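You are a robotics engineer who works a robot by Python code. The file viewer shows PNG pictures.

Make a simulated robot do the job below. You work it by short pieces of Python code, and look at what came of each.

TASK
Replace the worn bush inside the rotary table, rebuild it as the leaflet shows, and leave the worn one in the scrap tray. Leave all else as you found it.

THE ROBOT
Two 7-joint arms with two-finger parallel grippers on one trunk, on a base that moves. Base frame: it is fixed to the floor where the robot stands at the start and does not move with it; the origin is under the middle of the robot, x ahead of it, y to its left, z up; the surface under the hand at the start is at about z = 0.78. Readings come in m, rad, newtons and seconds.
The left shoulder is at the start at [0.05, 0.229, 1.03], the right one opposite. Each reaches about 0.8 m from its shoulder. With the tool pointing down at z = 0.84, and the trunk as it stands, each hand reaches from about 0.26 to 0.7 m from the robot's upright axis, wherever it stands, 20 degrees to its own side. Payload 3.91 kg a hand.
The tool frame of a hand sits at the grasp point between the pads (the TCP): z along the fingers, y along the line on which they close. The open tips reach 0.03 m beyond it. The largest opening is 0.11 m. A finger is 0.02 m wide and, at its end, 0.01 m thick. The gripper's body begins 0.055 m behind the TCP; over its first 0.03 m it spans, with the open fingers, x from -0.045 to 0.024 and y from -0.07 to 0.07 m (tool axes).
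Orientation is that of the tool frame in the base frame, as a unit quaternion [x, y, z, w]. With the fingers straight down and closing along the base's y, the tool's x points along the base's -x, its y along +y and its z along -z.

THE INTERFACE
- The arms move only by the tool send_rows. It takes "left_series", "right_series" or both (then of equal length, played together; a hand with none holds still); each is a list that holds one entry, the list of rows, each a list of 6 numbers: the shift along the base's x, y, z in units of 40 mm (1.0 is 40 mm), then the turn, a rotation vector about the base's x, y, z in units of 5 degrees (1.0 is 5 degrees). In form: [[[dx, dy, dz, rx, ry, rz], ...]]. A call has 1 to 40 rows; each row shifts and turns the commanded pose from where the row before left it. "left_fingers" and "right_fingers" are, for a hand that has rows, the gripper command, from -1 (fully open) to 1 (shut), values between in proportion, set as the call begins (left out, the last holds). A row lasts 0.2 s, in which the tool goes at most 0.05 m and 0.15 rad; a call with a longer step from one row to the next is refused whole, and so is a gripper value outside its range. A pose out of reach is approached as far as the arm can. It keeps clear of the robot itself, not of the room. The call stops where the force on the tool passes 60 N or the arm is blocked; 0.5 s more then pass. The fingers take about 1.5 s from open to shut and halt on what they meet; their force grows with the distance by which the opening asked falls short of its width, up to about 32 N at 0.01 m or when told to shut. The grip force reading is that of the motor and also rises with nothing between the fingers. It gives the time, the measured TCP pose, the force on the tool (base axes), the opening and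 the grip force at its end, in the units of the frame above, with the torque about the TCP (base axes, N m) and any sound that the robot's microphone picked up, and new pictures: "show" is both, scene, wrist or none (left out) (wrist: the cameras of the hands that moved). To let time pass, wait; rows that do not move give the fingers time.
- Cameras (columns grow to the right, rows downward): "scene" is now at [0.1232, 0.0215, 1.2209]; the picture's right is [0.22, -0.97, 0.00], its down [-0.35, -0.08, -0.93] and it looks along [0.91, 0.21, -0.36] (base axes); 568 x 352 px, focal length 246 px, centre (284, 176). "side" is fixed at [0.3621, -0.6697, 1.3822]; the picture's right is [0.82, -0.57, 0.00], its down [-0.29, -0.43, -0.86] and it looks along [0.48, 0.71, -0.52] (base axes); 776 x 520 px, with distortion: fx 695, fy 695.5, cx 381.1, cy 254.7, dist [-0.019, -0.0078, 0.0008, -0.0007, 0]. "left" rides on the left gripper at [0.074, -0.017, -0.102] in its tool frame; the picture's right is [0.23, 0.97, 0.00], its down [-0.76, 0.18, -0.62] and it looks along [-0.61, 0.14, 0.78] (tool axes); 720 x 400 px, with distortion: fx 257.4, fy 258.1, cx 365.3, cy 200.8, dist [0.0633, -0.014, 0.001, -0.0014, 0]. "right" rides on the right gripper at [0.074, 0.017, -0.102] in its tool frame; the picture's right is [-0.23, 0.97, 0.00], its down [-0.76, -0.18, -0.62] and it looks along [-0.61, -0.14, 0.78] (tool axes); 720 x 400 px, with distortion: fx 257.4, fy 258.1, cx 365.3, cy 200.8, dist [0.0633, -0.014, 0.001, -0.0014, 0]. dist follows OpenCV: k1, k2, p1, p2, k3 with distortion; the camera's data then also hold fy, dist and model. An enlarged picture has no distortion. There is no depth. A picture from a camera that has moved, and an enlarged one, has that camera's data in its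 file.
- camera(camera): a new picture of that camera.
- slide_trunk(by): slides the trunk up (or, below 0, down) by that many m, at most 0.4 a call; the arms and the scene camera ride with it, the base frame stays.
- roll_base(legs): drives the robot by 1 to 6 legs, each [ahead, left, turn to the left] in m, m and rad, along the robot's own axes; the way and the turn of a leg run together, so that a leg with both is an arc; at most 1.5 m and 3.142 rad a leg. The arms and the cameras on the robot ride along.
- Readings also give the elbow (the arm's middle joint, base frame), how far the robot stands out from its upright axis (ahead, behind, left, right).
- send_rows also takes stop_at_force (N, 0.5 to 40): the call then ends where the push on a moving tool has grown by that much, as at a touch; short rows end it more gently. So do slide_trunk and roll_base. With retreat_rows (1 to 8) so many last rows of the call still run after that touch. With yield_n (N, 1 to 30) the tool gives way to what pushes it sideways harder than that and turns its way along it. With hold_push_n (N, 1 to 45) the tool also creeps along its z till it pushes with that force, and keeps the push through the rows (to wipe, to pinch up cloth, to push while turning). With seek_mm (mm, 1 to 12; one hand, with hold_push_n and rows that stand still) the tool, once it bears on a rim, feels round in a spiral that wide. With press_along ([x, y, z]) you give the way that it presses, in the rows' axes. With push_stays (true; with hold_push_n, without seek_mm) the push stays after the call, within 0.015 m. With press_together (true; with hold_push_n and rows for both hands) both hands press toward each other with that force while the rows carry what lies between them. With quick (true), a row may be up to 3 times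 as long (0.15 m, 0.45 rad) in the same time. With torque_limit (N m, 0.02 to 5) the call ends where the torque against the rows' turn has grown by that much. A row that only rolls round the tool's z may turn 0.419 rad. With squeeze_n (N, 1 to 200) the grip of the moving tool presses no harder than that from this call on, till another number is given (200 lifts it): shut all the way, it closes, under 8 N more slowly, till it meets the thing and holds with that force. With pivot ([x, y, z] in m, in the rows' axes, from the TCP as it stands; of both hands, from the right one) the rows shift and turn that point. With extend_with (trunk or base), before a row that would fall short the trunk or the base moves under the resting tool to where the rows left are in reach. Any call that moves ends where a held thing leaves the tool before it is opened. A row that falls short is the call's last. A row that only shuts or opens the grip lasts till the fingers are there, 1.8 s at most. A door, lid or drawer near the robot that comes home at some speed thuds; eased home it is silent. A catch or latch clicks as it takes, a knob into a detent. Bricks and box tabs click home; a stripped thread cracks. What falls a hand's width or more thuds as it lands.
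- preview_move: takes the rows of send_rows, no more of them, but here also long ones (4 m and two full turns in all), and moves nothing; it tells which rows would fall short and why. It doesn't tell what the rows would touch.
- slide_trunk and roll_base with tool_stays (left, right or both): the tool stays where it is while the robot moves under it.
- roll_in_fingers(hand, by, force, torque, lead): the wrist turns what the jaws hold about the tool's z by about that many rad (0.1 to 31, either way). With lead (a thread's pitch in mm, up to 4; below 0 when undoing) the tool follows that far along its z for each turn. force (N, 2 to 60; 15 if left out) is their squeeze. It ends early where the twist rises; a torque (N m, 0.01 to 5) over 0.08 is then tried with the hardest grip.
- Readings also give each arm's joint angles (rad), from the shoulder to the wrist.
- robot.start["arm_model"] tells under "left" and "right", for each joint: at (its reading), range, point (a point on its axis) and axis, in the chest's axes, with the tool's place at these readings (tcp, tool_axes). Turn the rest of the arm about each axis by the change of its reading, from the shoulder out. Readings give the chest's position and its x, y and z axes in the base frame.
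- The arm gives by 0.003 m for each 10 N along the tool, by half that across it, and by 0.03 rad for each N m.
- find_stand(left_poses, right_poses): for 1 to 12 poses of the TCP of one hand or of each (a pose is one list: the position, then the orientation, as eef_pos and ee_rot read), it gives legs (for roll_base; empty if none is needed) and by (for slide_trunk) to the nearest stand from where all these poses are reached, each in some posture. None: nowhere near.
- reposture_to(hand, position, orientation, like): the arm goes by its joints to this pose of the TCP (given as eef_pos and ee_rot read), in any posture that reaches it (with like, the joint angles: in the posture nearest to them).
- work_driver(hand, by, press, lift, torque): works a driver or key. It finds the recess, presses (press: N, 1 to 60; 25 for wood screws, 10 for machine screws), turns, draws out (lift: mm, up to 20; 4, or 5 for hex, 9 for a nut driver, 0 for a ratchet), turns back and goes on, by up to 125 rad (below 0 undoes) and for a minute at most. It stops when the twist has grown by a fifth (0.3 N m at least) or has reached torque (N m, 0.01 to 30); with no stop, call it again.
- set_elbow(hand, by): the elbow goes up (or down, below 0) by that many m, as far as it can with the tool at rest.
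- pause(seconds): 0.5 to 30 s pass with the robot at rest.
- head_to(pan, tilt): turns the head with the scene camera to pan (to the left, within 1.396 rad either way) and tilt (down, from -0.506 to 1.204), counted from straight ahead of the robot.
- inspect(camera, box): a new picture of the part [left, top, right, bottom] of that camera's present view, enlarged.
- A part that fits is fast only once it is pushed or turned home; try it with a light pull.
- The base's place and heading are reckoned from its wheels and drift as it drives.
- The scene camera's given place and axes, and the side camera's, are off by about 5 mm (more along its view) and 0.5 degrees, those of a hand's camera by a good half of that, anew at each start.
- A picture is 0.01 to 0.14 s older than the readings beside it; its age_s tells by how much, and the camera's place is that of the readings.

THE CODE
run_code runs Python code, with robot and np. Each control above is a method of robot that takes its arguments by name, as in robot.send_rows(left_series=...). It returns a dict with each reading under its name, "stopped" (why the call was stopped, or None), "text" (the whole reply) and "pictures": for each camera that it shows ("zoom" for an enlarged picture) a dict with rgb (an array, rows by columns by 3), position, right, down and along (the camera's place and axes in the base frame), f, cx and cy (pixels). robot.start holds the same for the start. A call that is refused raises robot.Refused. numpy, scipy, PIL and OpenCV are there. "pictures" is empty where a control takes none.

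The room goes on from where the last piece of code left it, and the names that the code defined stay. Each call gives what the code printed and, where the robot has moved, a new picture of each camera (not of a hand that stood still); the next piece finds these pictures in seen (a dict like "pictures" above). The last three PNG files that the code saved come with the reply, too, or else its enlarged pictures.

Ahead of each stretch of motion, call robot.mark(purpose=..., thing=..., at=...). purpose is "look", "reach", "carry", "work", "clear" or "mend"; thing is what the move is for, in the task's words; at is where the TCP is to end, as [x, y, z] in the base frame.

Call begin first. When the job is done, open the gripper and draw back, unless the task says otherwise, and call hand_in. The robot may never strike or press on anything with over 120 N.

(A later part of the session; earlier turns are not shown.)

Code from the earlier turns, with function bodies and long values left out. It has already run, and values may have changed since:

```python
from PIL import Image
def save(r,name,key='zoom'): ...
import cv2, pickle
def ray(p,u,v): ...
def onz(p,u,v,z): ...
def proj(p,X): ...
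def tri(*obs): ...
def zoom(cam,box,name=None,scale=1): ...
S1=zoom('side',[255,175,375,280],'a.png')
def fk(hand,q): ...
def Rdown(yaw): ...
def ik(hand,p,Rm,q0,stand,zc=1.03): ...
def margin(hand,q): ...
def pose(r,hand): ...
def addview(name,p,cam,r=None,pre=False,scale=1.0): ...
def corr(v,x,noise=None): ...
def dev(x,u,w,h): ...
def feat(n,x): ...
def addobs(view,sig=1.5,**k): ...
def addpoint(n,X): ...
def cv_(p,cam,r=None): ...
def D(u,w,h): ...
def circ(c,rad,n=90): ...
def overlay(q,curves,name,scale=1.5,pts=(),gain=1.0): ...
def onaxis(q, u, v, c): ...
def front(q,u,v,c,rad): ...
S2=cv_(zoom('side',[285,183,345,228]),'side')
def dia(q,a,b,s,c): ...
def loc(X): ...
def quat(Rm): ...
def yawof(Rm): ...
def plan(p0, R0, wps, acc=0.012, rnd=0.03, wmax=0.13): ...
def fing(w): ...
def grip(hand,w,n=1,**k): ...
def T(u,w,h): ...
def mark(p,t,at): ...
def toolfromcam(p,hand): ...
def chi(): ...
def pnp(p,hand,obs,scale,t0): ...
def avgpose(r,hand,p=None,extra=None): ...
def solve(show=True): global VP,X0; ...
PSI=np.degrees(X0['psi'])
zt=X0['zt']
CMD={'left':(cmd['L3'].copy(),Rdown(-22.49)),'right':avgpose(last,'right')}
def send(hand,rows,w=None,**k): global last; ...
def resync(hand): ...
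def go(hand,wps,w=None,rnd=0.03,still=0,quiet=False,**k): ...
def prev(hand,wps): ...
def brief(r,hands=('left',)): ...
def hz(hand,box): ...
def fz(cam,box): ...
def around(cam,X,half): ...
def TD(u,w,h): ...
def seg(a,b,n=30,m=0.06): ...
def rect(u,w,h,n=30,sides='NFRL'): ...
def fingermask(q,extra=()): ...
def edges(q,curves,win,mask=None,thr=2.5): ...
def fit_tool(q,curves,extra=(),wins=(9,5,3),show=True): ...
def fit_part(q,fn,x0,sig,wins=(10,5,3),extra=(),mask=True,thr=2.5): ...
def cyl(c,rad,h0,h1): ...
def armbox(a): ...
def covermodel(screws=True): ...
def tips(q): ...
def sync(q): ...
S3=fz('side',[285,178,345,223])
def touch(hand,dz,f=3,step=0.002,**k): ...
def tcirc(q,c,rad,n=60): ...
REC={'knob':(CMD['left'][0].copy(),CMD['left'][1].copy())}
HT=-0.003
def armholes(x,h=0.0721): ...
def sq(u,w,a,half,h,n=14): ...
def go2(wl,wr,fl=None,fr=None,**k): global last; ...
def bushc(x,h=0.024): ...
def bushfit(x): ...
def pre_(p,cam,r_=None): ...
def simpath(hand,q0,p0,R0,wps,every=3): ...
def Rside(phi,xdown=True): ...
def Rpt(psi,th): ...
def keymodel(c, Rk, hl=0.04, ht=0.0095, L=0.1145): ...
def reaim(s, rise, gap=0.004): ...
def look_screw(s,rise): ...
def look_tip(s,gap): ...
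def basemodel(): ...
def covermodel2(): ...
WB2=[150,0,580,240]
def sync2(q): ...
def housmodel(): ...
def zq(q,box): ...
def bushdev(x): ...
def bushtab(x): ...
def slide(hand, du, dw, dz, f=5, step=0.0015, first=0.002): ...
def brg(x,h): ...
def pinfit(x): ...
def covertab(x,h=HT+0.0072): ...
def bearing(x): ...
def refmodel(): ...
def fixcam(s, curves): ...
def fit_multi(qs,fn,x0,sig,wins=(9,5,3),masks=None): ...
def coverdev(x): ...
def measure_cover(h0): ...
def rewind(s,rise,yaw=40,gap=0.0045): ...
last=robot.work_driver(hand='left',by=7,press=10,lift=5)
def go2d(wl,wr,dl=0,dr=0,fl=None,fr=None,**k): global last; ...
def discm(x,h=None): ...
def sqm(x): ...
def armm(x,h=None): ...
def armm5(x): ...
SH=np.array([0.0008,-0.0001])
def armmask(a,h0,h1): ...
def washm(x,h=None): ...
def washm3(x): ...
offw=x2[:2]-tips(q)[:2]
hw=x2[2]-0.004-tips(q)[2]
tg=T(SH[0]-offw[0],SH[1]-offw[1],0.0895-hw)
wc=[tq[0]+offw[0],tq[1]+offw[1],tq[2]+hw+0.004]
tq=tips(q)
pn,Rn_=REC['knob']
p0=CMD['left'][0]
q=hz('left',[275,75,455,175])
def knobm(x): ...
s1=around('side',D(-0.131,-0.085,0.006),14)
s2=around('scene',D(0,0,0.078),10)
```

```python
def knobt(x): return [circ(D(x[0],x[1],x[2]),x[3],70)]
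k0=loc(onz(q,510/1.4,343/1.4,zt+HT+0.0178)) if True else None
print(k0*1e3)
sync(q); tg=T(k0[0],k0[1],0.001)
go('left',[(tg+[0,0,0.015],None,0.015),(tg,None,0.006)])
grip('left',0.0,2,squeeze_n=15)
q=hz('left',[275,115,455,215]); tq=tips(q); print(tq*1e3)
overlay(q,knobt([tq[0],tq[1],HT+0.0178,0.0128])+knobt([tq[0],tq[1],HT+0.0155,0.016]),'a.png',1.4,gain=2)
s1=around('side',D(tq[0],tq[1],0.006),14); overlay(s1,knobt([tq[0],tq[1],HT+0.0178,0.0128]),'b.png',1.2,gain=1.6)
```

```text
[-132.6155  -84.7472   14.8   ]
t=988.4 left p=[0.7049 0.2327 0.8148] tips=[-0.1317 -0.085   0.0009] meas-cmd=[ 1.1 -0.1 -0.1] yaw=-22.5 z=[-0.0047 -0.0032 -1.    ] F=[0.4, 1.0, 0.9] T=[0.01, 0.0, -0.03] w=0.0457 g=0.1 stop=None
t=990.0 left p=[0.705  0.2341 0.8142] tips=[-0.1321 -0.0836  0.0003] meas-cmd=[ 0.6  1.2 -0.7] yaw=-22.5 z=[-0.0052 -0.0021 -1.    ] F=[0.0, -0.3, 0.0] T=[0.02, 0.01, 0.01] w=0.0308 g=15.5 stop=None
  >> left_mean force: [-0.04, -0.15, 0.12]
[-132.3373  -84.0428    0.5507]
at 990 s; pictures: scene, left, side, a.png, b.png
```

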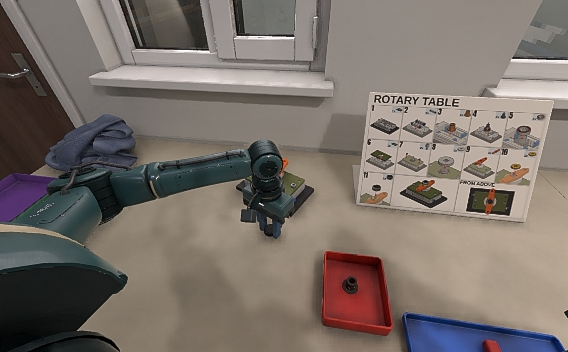

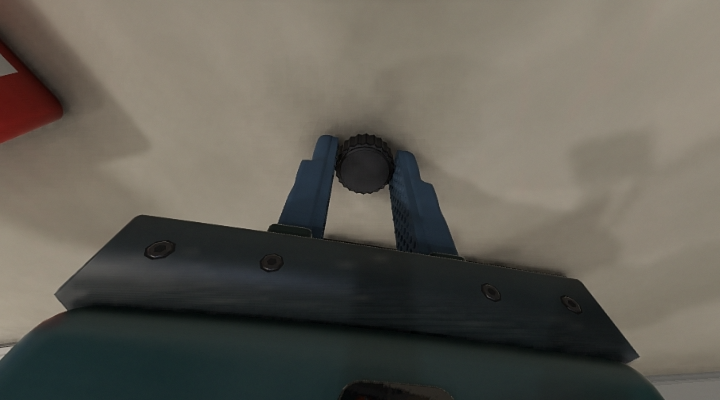

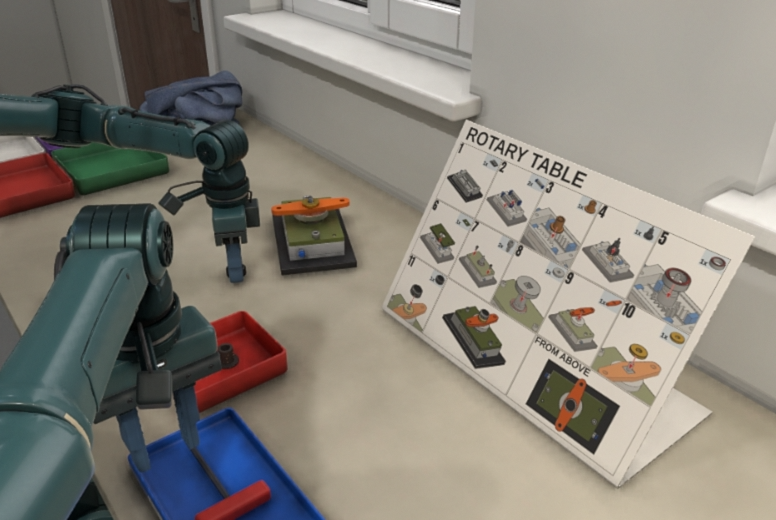

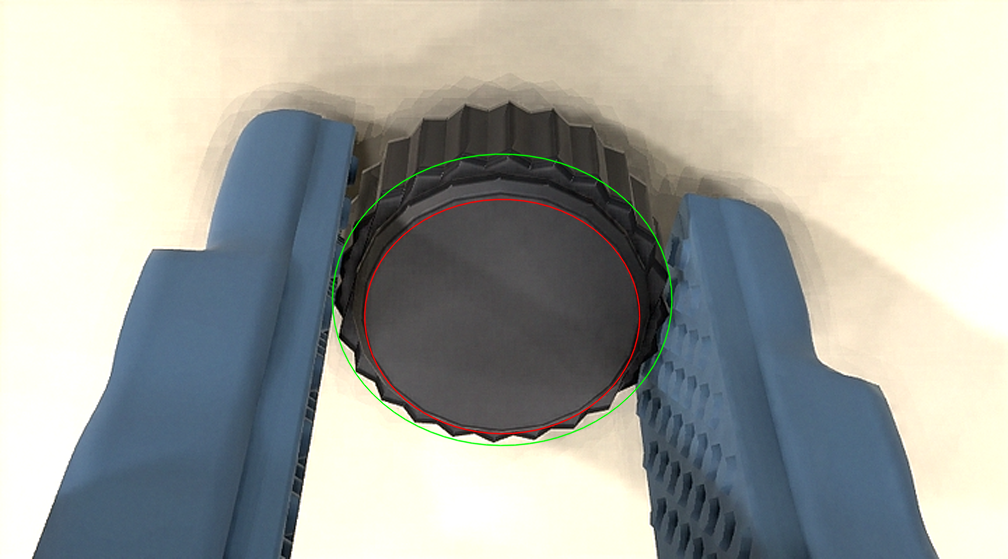

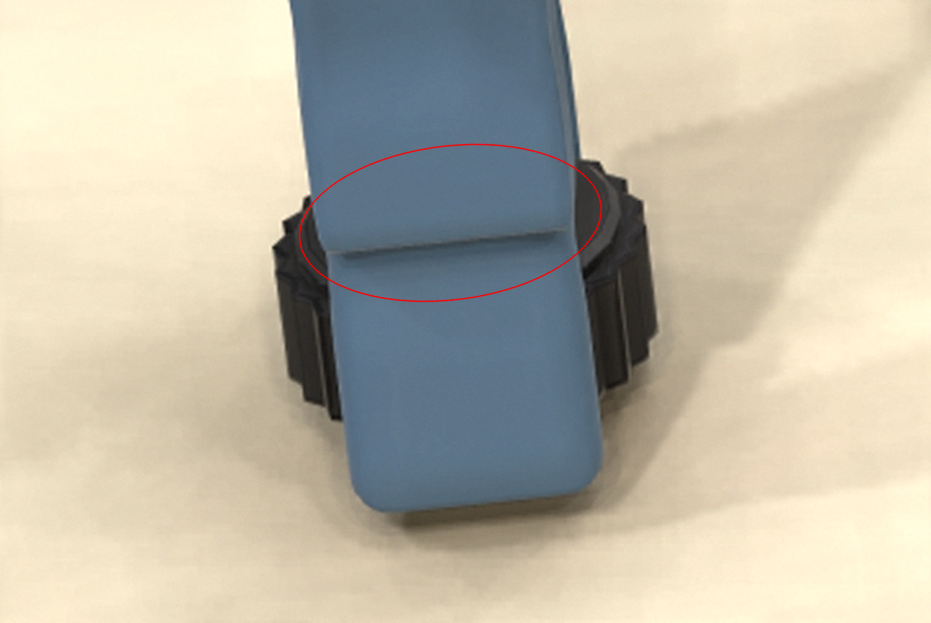

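```python
offk=np.array([-0.0001,0.0]); hk=-0.0039
sync(q); p0=CMD['left'][0]; tg=T(SH[0]-offk[0]+0.0006,SH[1]-offk[1],0.0890-hk)
mark('carry','knurled knob onto the stud',T(SH[0],SH[1],0.085))
go('left',[(p0+[0,0,0.112],None,0.03),(tg+[0,0,0.018],None,0.035),(tg,None,0.008)],rnd=0.02)
q=hz('left',WB2); fit_tool(q,covermodel(),[cyl(D(0,0,0)[:2],0.032,0.052,0.065),armmask(0.065,0.062,0.075)])
tq=tips(q); print('knob - shaft',(tq[:2]+offk-SH)*1e3,'bottom',(tq[2]+hk)*1e3, last['left_joint angles'])
kc_=[tq[0]+offk[0],tq[1]+offk[1],tq[2]+hk+0.0178,0.0128]
s1=around('side',D(0,0,0.09),14); overlay(s1,knobt(kc_)+[circ(D(SH[0],SH[1],0.0862),0.003)]+washm3([SH[0],SH[1],0.0761]),'b.png',1.2,gain=1.4)
s2=around('scene',D(0,0,0.09),10)
overlay(s2,knobt(kc_)+[circ(D(SH[0],SH[1],0.0862),0.003)]+washm3([SH[0],SH[1],0.0761]),'c.png',1.6,gain=1.4)
```

```text
t=993.0 left p=[0.8599 0.2596 0.9085] tips=[ 0.0013 -0.0008  0.0945] meas-cmd=[-0.1 -0.5  1.6] yaw=-22.5 z=[-0.0051 -0.0025 -1.    ] F=[-0.3, 0.3, -0.9] T=[-0.01, 0.03, 0.02] w=0.0308 g=14.7 stop=None
fit: tips=[ 1.0058 -0.8342 94.2804] yaw=-22.53 zaxis(dev)=[-0.0038 -0.0062 -1.    ] n=222 med=0.27px true-cmd=[-0.4942 -0.7342  1.3804]
knob - shaft [ 0.1058 -0.7342] bottom 90.38035599913076 [1.302, 0.628, -1.096, 1.093, 1.234, -1.744, 0.225]
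at 993 s; pictures: scene, left, side, b.png, c.png
```

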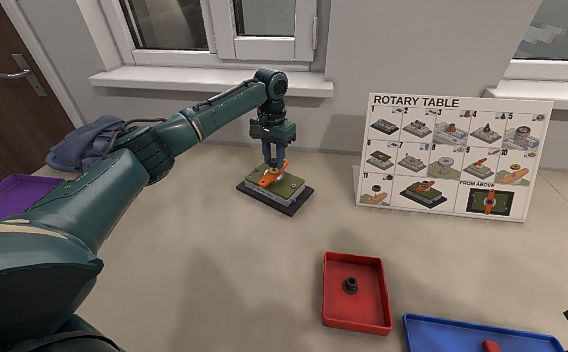

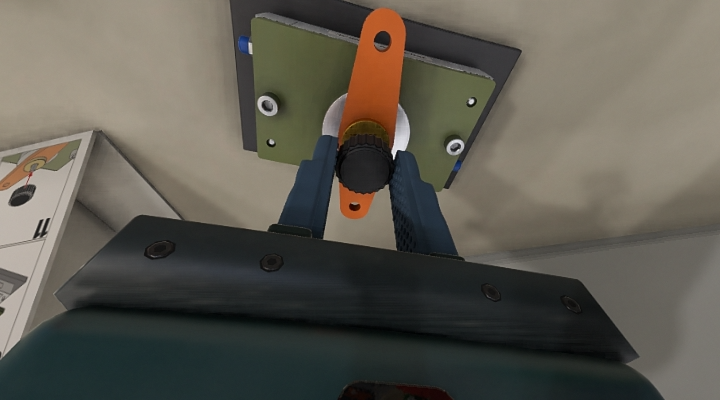

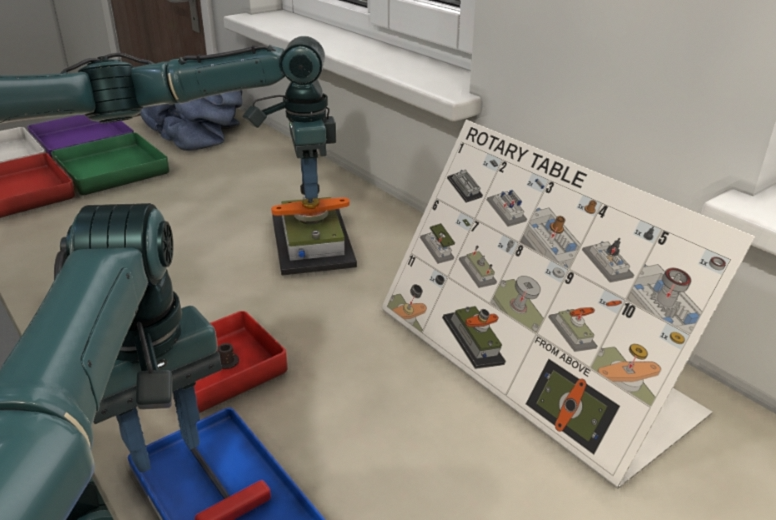

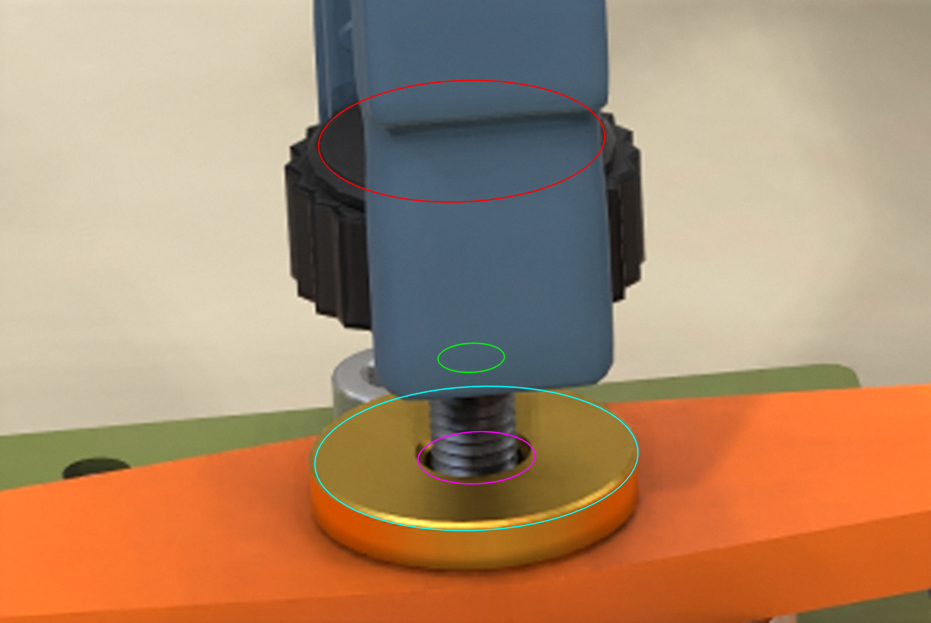

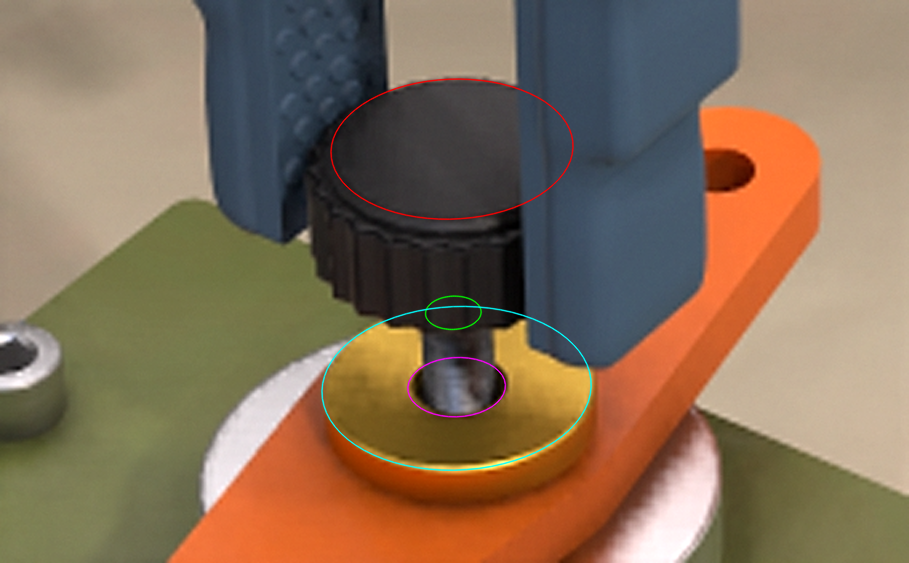

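```python
slide('left',0.0,0.0006,0.013,f=4,step=0.0015,first=0.001)
q=hz('left',WB2); fit_tool(q,covermodel(),[cyl(D(0,0,0)[:2],0.032,0.052,0.065),armmask(0.065,0.062,0.075)])
tq=tips(q); print('knob - shaft',(tq[:2]+offk-SH)*1e3,'bottom',(tq[2]+hk)*1e3, last['left_joint angles'])
kc_=[SH[0],SH[1],tq[2]+hk+0.0178,0.0128]
s1=around('side',D(0,0,0.085),14); overlay(s1,knobt(kc_)+washm3([SH[0],SH[1],0.0761]),'b.png',1.2,gain=1.4)
s2=around('scene',D(0,0,0.085),10)
overlay(s2,knobt(kc_)+washm3([SH[0],SH[1],0.0761]),'c.png',1.6,gain=1.4)
```

```text
t=994.9 left p=[0.8601 0.2605 0.8997] tips=[0.0011 0.0002 0.0858] meas-cmd=[0. 0. 0.] yaw=-22.5 z=[-0.004  -0.0013 -1.    ] F=[-0.9, -0.5, -0.5] T=[0.0, -0.02, -0.03] w=0.0308 g=15.6 stop=stopped in row 7 (left hand): the force on the tool changed by as much as was asked; the commanded pose now lies on the row's line, as far along as the tool got
  >> stopped in row 7 (left hand): the force on the tool changed by as much as was asked; the commanded pose now lies on the row's line, as far along as the tool got
fit: tips=[ 0.7784  0.0163 85.574 ] yaw=-22.54 zaxis(dev)=[-0.0039 -0.0051 -1.    ] n=221 med=0.28px true-cmd=[-0.3121 -0.1954 -0.2258]
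knob - shaft [-0.1216  0.1163] bottom 81.67399620434946 [1.288, 0.628, -1.098, 1.089, 1.227, -1.728, 0.222]
at 995 s; pictures: scene, left, side, b.png, c.png
```

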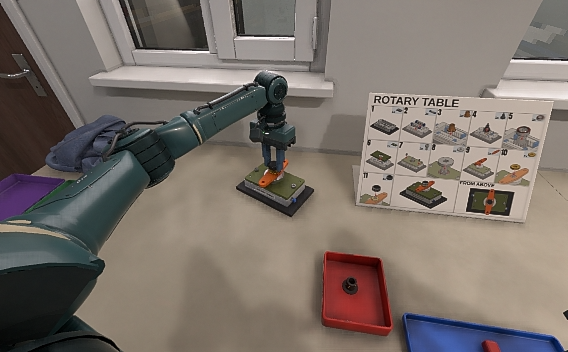

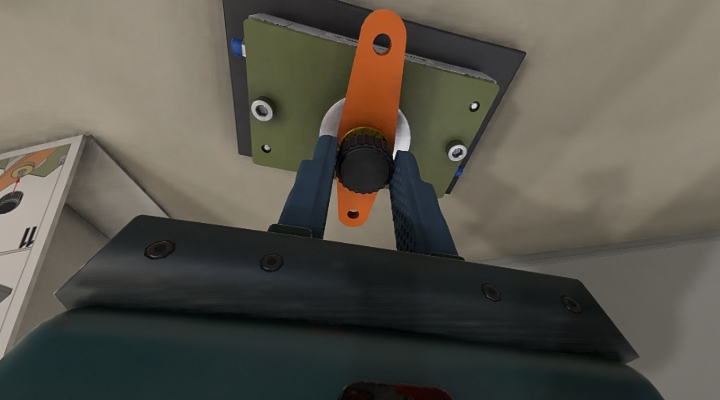

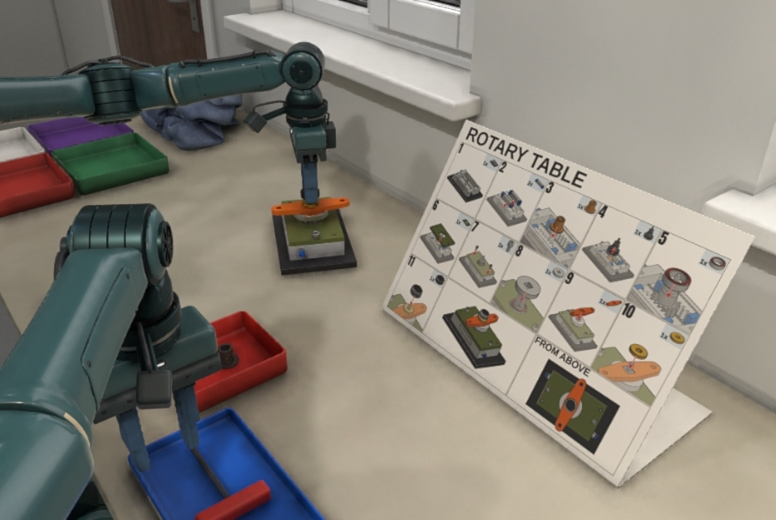

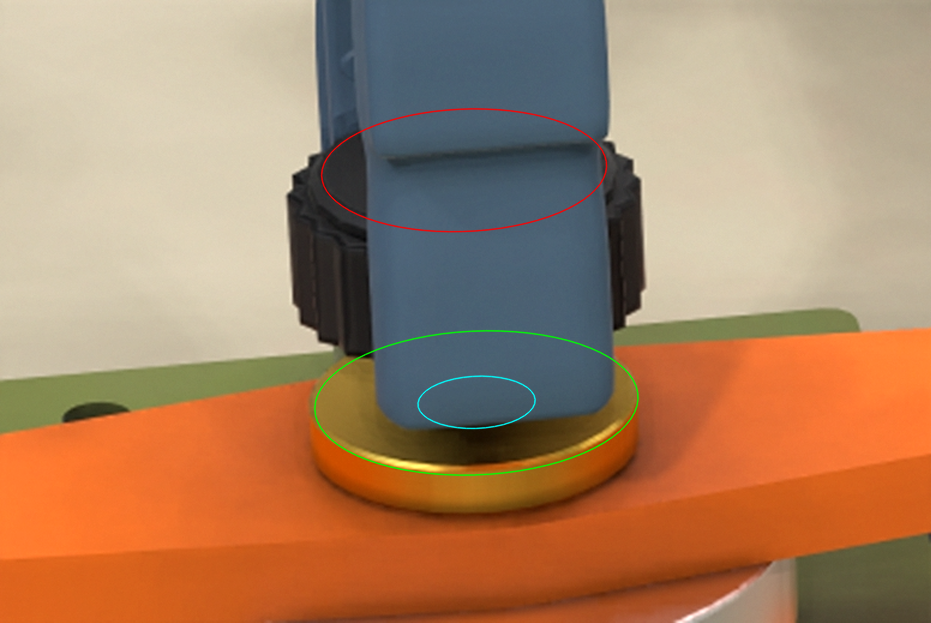

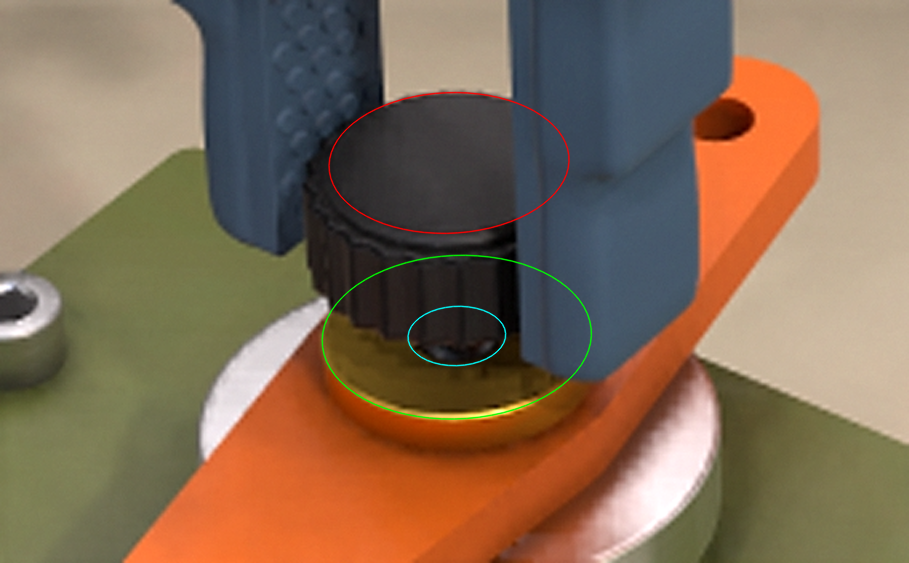

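```python
mark('work','knurled knob',T(SH[0],SH[1],0.080))
last=robot.roll_in_fingers(hand='left',by=12.6,force=15,lead=1.25,torque=0.3)
print(last['text'][880:]); resync('left'); brief(last,('left',)); print(last['left_joint angles'],last['left_elbow'])
def look_knob():
    s1=around('side',D(0,0,0.085),14); s2=around('scene',D(0,0,0.085),10)
    cs=[circ(D(SH[0],SH[1],h),0.0128) for h in(0.0939,0.0969,0.0999)]
    overlay(s1,cs,'b.png',1.2,gain=1.4); overlay(s2,cs,'c.png',1.6,gain=1.4); return s1,s2
s1,s2=look_knob()
```

```text
est axes: [[0.9731, -0.2304, 0.0], [0.2304, 0.9731, 0.0], [0.0, 0.0, 1.0]]
head pan, tilt: [0.45, 0.681]
fingers rolled: 12.601
strokes: 6
t=1042.8 left p=[0.8597 0.2606 0.8968] tips=[ 0.0005 -0.0002  0.0829] meas-cmd=[0. 0. 0.] yaw=-24.6 z=[-0.0148 -0.0108 -0.9998] F=[-0.1, 0.2, -0.2] T=[-0.01, -0.01, 0.04] w=0.0483 g=0.1 stop=None
  >> left_mean force: [0.17, 0.17, 0.02] | fingers rolled: 12.601 | strokes: 6
[1.075, 0.463, -0.565, 1.079, 0.785, -1.939, 0.037] [0.5971, 0.3761, 0.9951]
at 1043 s; pictures: scene, left, side, b.png, c.png
```

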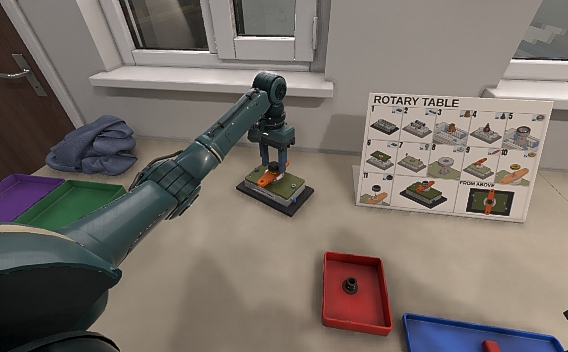

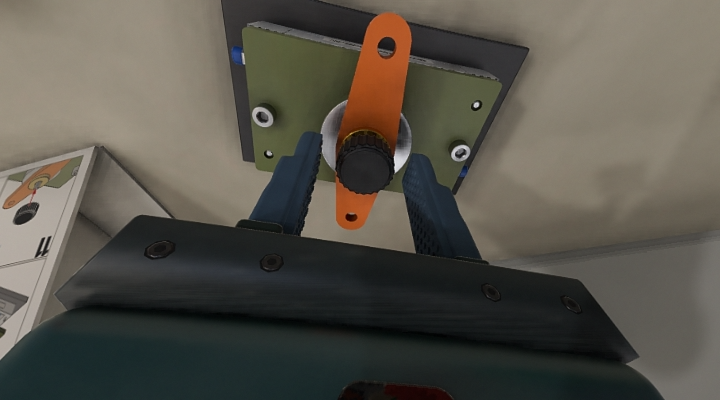

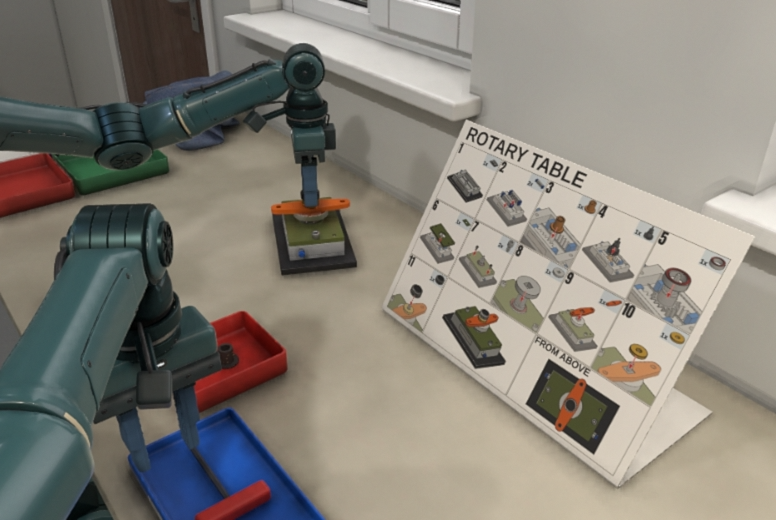

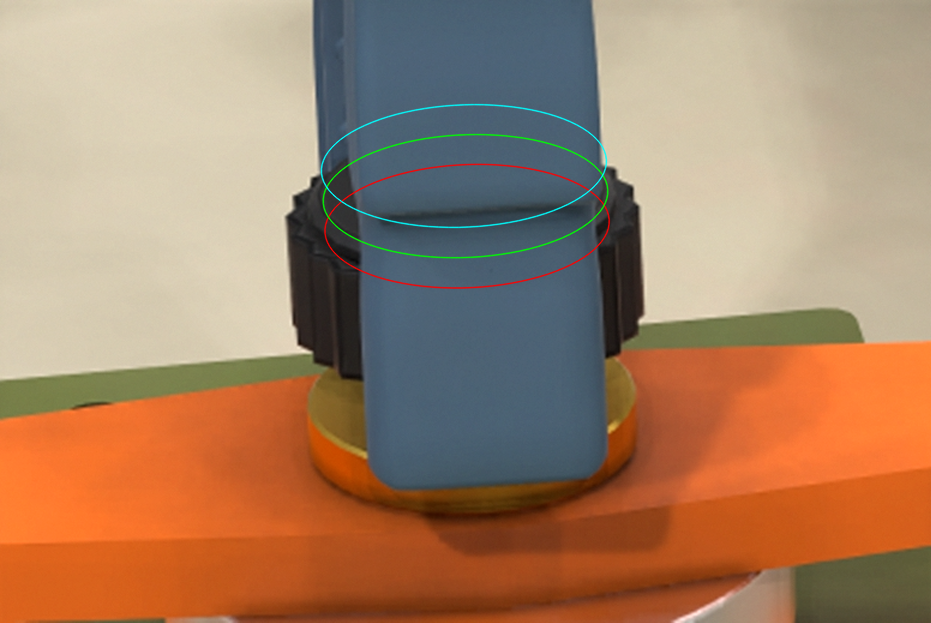

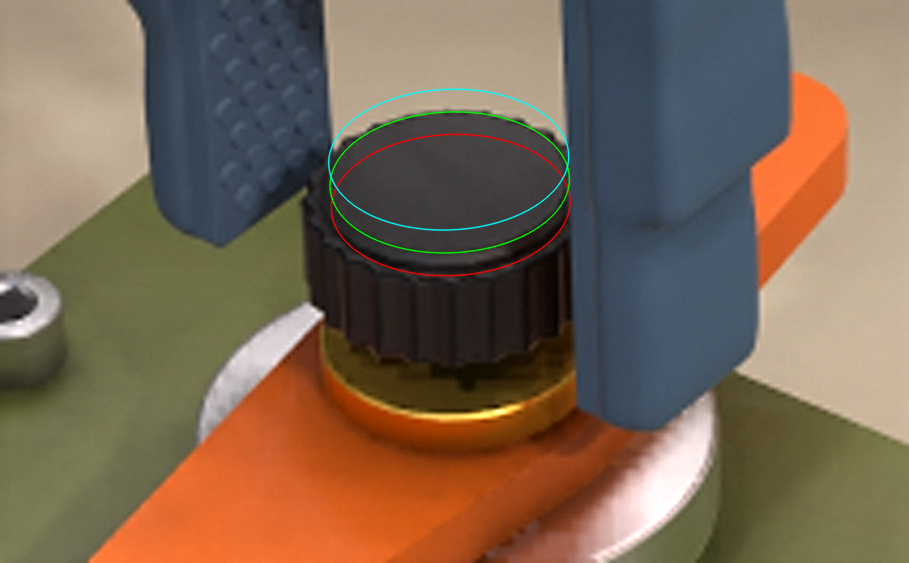

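```python
last=robot.set_elbow(hand='left',by=0.10); brief(last,('left',)); print(last['left_joint angles'],last['left_elbow'])
q=hz('left',WB2); fit_tool(q,covermodel(),[cyl(D(0,0,0)[:2],0.032,0.052,0.065),armmask(-0.02,0.062,0.075)])
x3=fit_part(q,lambda x: armholes(np.r_[x[:3],0.00439],0.0721),[SH[0],SH[1],-0.01],[0.002,0.002,0.1],wins=(20,10,4,3))
print('arm',x3[:2]*1e3,np.degrees(x3[2]),q['pf'])
overlay(q,covermodel()+armholes(np.r_[x3,0.0044])+[circ(D(SH[0],SH[1],0.0969),0.0128)],'a.png',1.4,gain=1.4)
```

```text
t=1044.4 left p=[0.8597 0.2608 0.8968] tips=[0.0004 0.     0.0829] meas-cmd=[-0.1  0.2 -0. ] yaw=-24.6 z=[-0.0141 -0.0092 -0.9999] F=[-1.0, 0.4, 0.2] T=[0.06, 0.01, 0.01] w=0.0483 g=0.1 stop=None
[1.478, 0.672, -1.489, 1.079, 1.511, -1.566, 0.208] [0.6074, 0.4273, 1.0906]
fit: tips=[ 0.0766 -0.0044 83.4126] yaw=-24.66 zaxis(dev)=[-0.0098 -0.0169 -0.9998] n=205 med=0.28px true-cmd=[-0.4266  0.2242  0.495 ]
arm [0.7926 0.0295] -0.38611573478369504 (76, 0.25)
at 1044 s; pictures: scene, side, a.png
```

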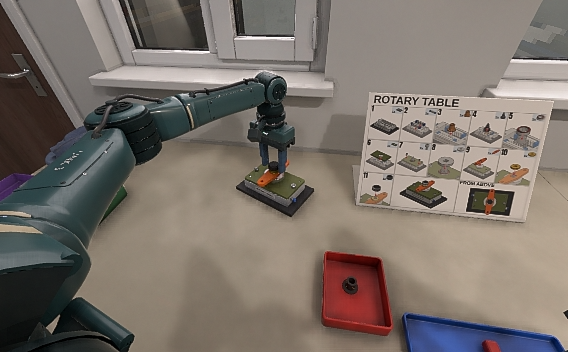

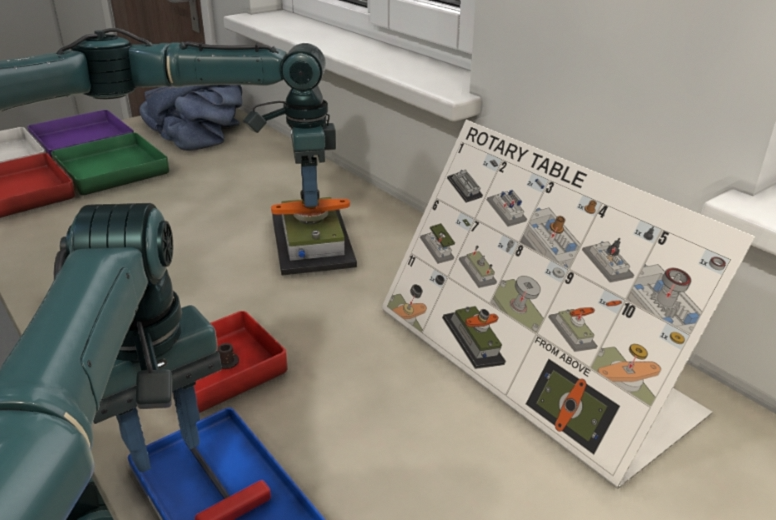

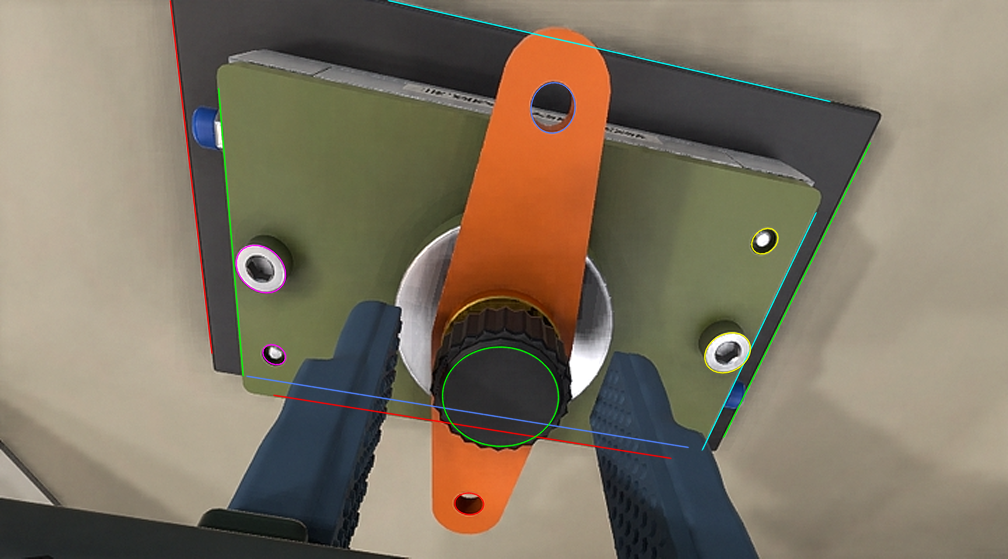

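```python
sync(q)
go('left',[(T(SH[0],SH[1],0.0833),Rdown(yawof(CMD['left'][1])),0.004)])
last=robot.roll_in_fingers(hand='left',by=22,force=15,lead=1.25,torque=0.35)
print(last['text'][880:]); resync('left'); brief(last,('left',)); print(last['left_joint angles'],last['left_elbow'])
s1,s2=look_knob()
```

```text
t=1045.0 left p=[0.8598 0.2608 0.8963] tips=[0.0007 0.0005 0.0824] meas-cmd=[-0.   0.6 -0.9] yaw=-24.6 z=[-0.0002  0.0022 -1.    ] F=[0.0, 0.4, -0.2] T=[0.0, -0.03, -0.02] w=0.0483 g=0.1 stop=None
9731, -0.2304, 0.0], [0.2304, 0.9731, 0.0], [0.0, 0.0, 1.0]]
head pan, tilt: [0.45, 0.681]
fingers rolled: 13.614
strokes: 7
stopped: the twist at the wrist rose to the torque asked for
t=1103.4 left p=[0.8606 0.2599 0.8951] tips=[ 0.0023 -0.0003  0.0812] meas-cmd=[0. 0. 0.] yaw=-104.1 z=[ 0.009  -0.0123 -0.9999] F=[-0.4, -0.2, 0.5] T=[0.0, -0.01, 0.0] w=0.0484 g=0.0 stop=the twist at the wrist rose to the torque asked for
  >> left_mean force: [0.1, -0.04, 0.15] | fingers rolled: 13.614 | strokes: 7 | stopped: the twist at the wrist rose to the torque asked for
[1.148, 0.567, -0.812, 1.108, 1.011, -1.824, -1.258] [0.6022, 0.4014, 1.0142]
at 1103 s; pictures: scene, left, side, b.png, c.png
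```

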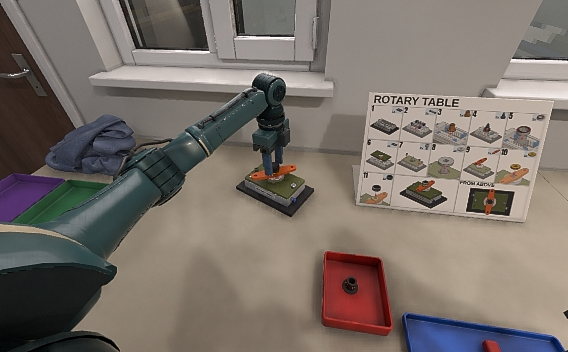

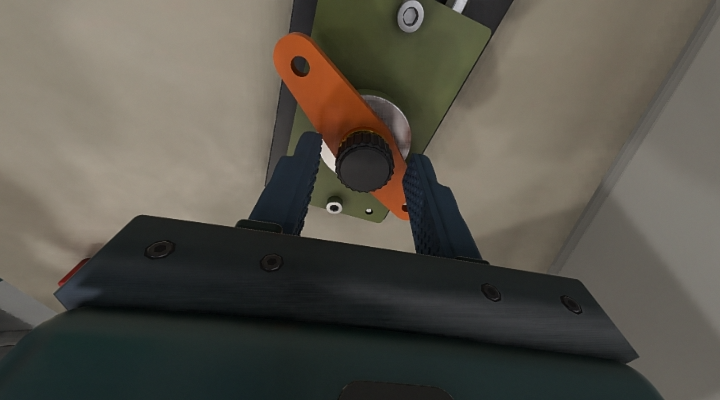

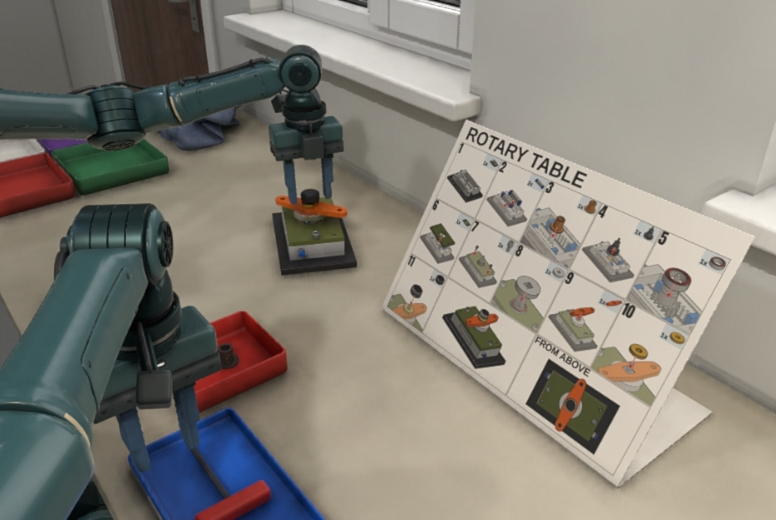

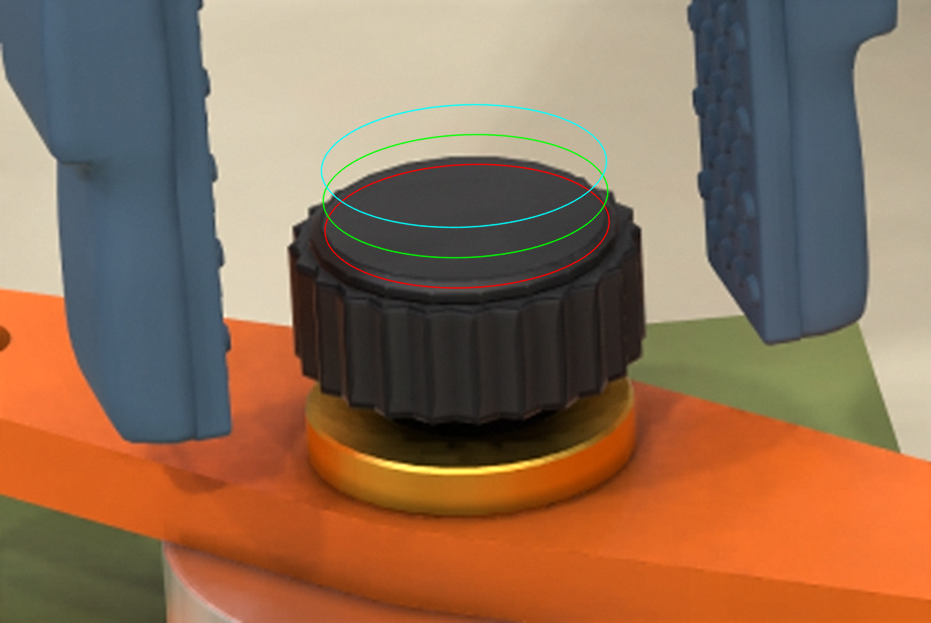

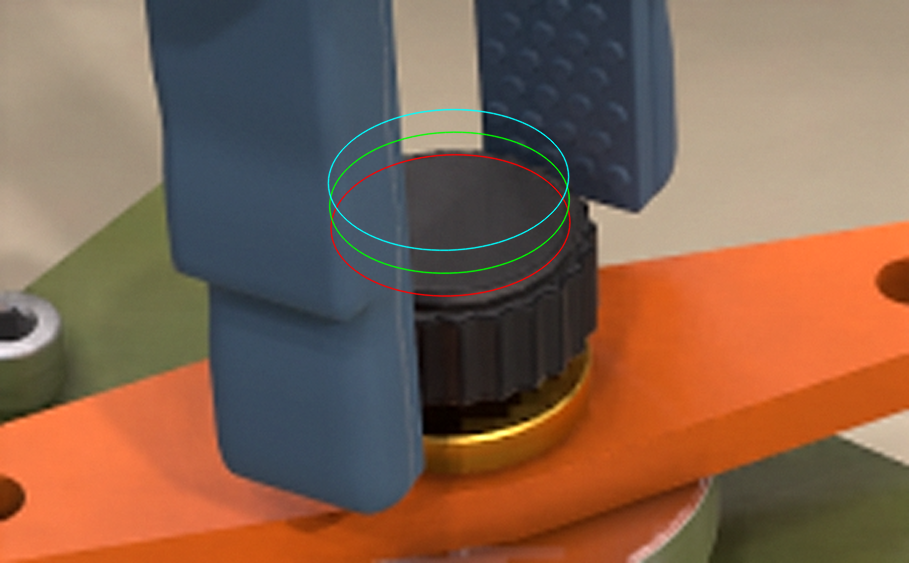

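```python
q=hz('left',WB2); fit_tool(q,covermodel(),[cyl(D(0,0,0)[:2],0.032,0.052,0.065),armmask(-0.62,0.062,0.075)])
x3=fit_part(q,lambda x: armholes(np.r_[x[:3],0.00439],0.0721),[SH[0],SH[1],-0.62],[0.002,0.002,0.1],wins=(20,10,4,3))
print('arm',x3[:2]*1e3,np.degrees(x3[2]),q['pf'])
overlay(q,covermodel()+armholes(np.r_[x3,0.0044])+[circ(D(SH[0],SH[1],0.0939),0.0128)],'a.png',1.4,gain=1.4)
s1=around('side',D(0,0,0.080),12); overlay(s1,[],'b.png',1.3,gain=3)
names=[(k,v['rgb'].shape,v.get('cam',v.get('raw',{}).get('cam') if isinstance(v.get('raw'),dict) else None),round(float(v['f']))) for k,v in list(globals().items()) if isinstance(v,dict) and 'rgb' in v and 'f' in v]
print(names)
import glob; print(sorted(glob.glob('*zoom*.png'),key=lambda s:int(s.split('_')[0]))[:40])
```

```text
fit: tips=[ 0.9328 -0.5328 80.7341] yaw=-104.17 zaxis(dev)=[ 0.0138 -0.0073 -0.9999] n=136 med=0.38px true-cmd=[-1.3244 -0.2765 -0.453 ]
arm [ 0.7475 -0.1868] -34.7427212718732 (40, 0.01)
[('S1', (519, 776, 3), None, 3438), ('C1', (352, 568, 3), None, 1607), ('sc', (352, 568, 3), None, 246), ('sd', (520, 776, 3), None, 695), ('rt', (400, 720, 3), None, 257), ('lf', (400, 720, 3), None, 257), ('q', (399, 720, 3), 'left', 439), ('H', (352, 568, 3), None, 246), ('K1', (352, 568, 3), None, 1550), ('K2', (519, 776, 3), None, 3771), ('K3', (399, 720, 3), None, 1474), ('B1', (352, 568, 3), None, 2892), ('s', (519, 776, 3), None, 8018), ('L1', (399, 720, 3), None, 691), ('C2', (352, 568, 3), None, 1205), ('R1', (399, 720, 3), None, 761), ('LF1', (399, 720, 3), None, 1544), ('LF2', (399, 720, 3), None, 1540), ('RF1', (399, 720, 3), None, 1540), ('RF2', (399, 720, 3), None, 1542), ('z_', (399, 720, 3), None, 1542), ('S2', (519, 776, 3), None, 8018), ('C3', (352, 568, 3), None, 2552), ('L2', (399, 720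, 3), None, 636), ('L3', (399, 720, 3), None, 480), ('L4', (399, 720, 3), 'left', 480), ('S3', (519, 776, 3), None, 8018), ('q2', (399, 720, 3), 'left', 1036), ('qb_', (399, 720, 3), 'right', 2616), ('qk', (399, 720, 3), 'right', 1049), ('qq', (399, 720, 3), 'left', 439), ('ql', (399, 720, 3), 'left', 658), ('qr', (399, 720, 3), 'right', 403), ('qs', (352, 568, 3), None, 722), ('s1', (519, 776, 3), None, 10671), ('s2', (352, 568, 3), None, 3944), ('S1c', (519, 776, 3), None, 3438), ('s0', (520, 776, 3), None, 695), ('q3', (399, 720, 3), 'left', 1876)]
[]
at 1103 s; pictures: a.png, b.png
```

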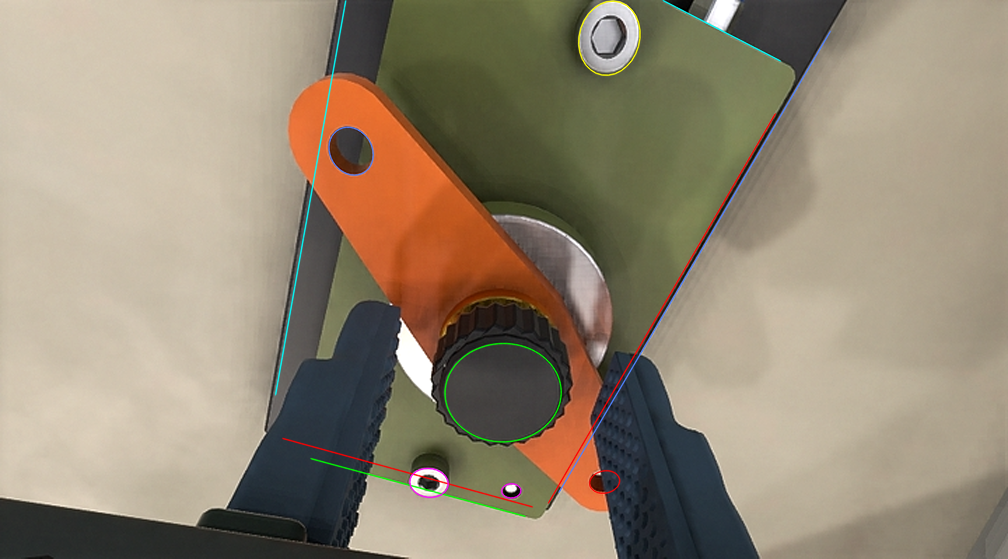

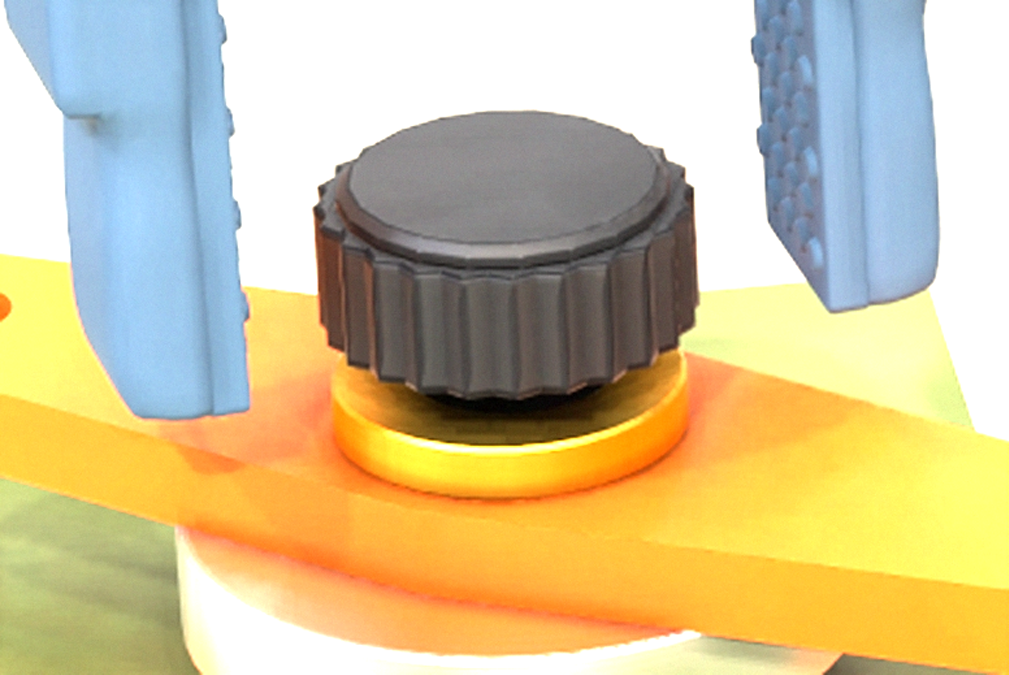

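```python
def warp_to(src,dst):
    def KR(p): return np.array([[p['f'],0,p['cx']],[0,p['f'],p['cy']],[0,0,1]])@np.array([p['right'],p['down'],p['along']],float)
    Hm=KR(dst)@np.linalg.inv(KR(src)); h,w=dst['rgb'].shape[:2]
    return cv2.warpPerspective(src['rgb'],Hm,(w,h),flags=cv2.INTER_CUBIC)
raw=robot.inspect(camera='side',box=[286,178,334,210])['pictures']['zoom']
ims=[warp_to(p,raw) for p in (S1,S2,S3)]+[raw['rgb']]
G=lambda im:np.clip(im*1.6,0,255).astype(np.uint8)
Image.fromarray(np.vstack([np.hstack([G(ims[0]),G(ims[3])]),np.hstack([G(ims[1]),G(ims[2])])])).save('a.png')
```

```text
at 1103 s; pictures: a.png
```

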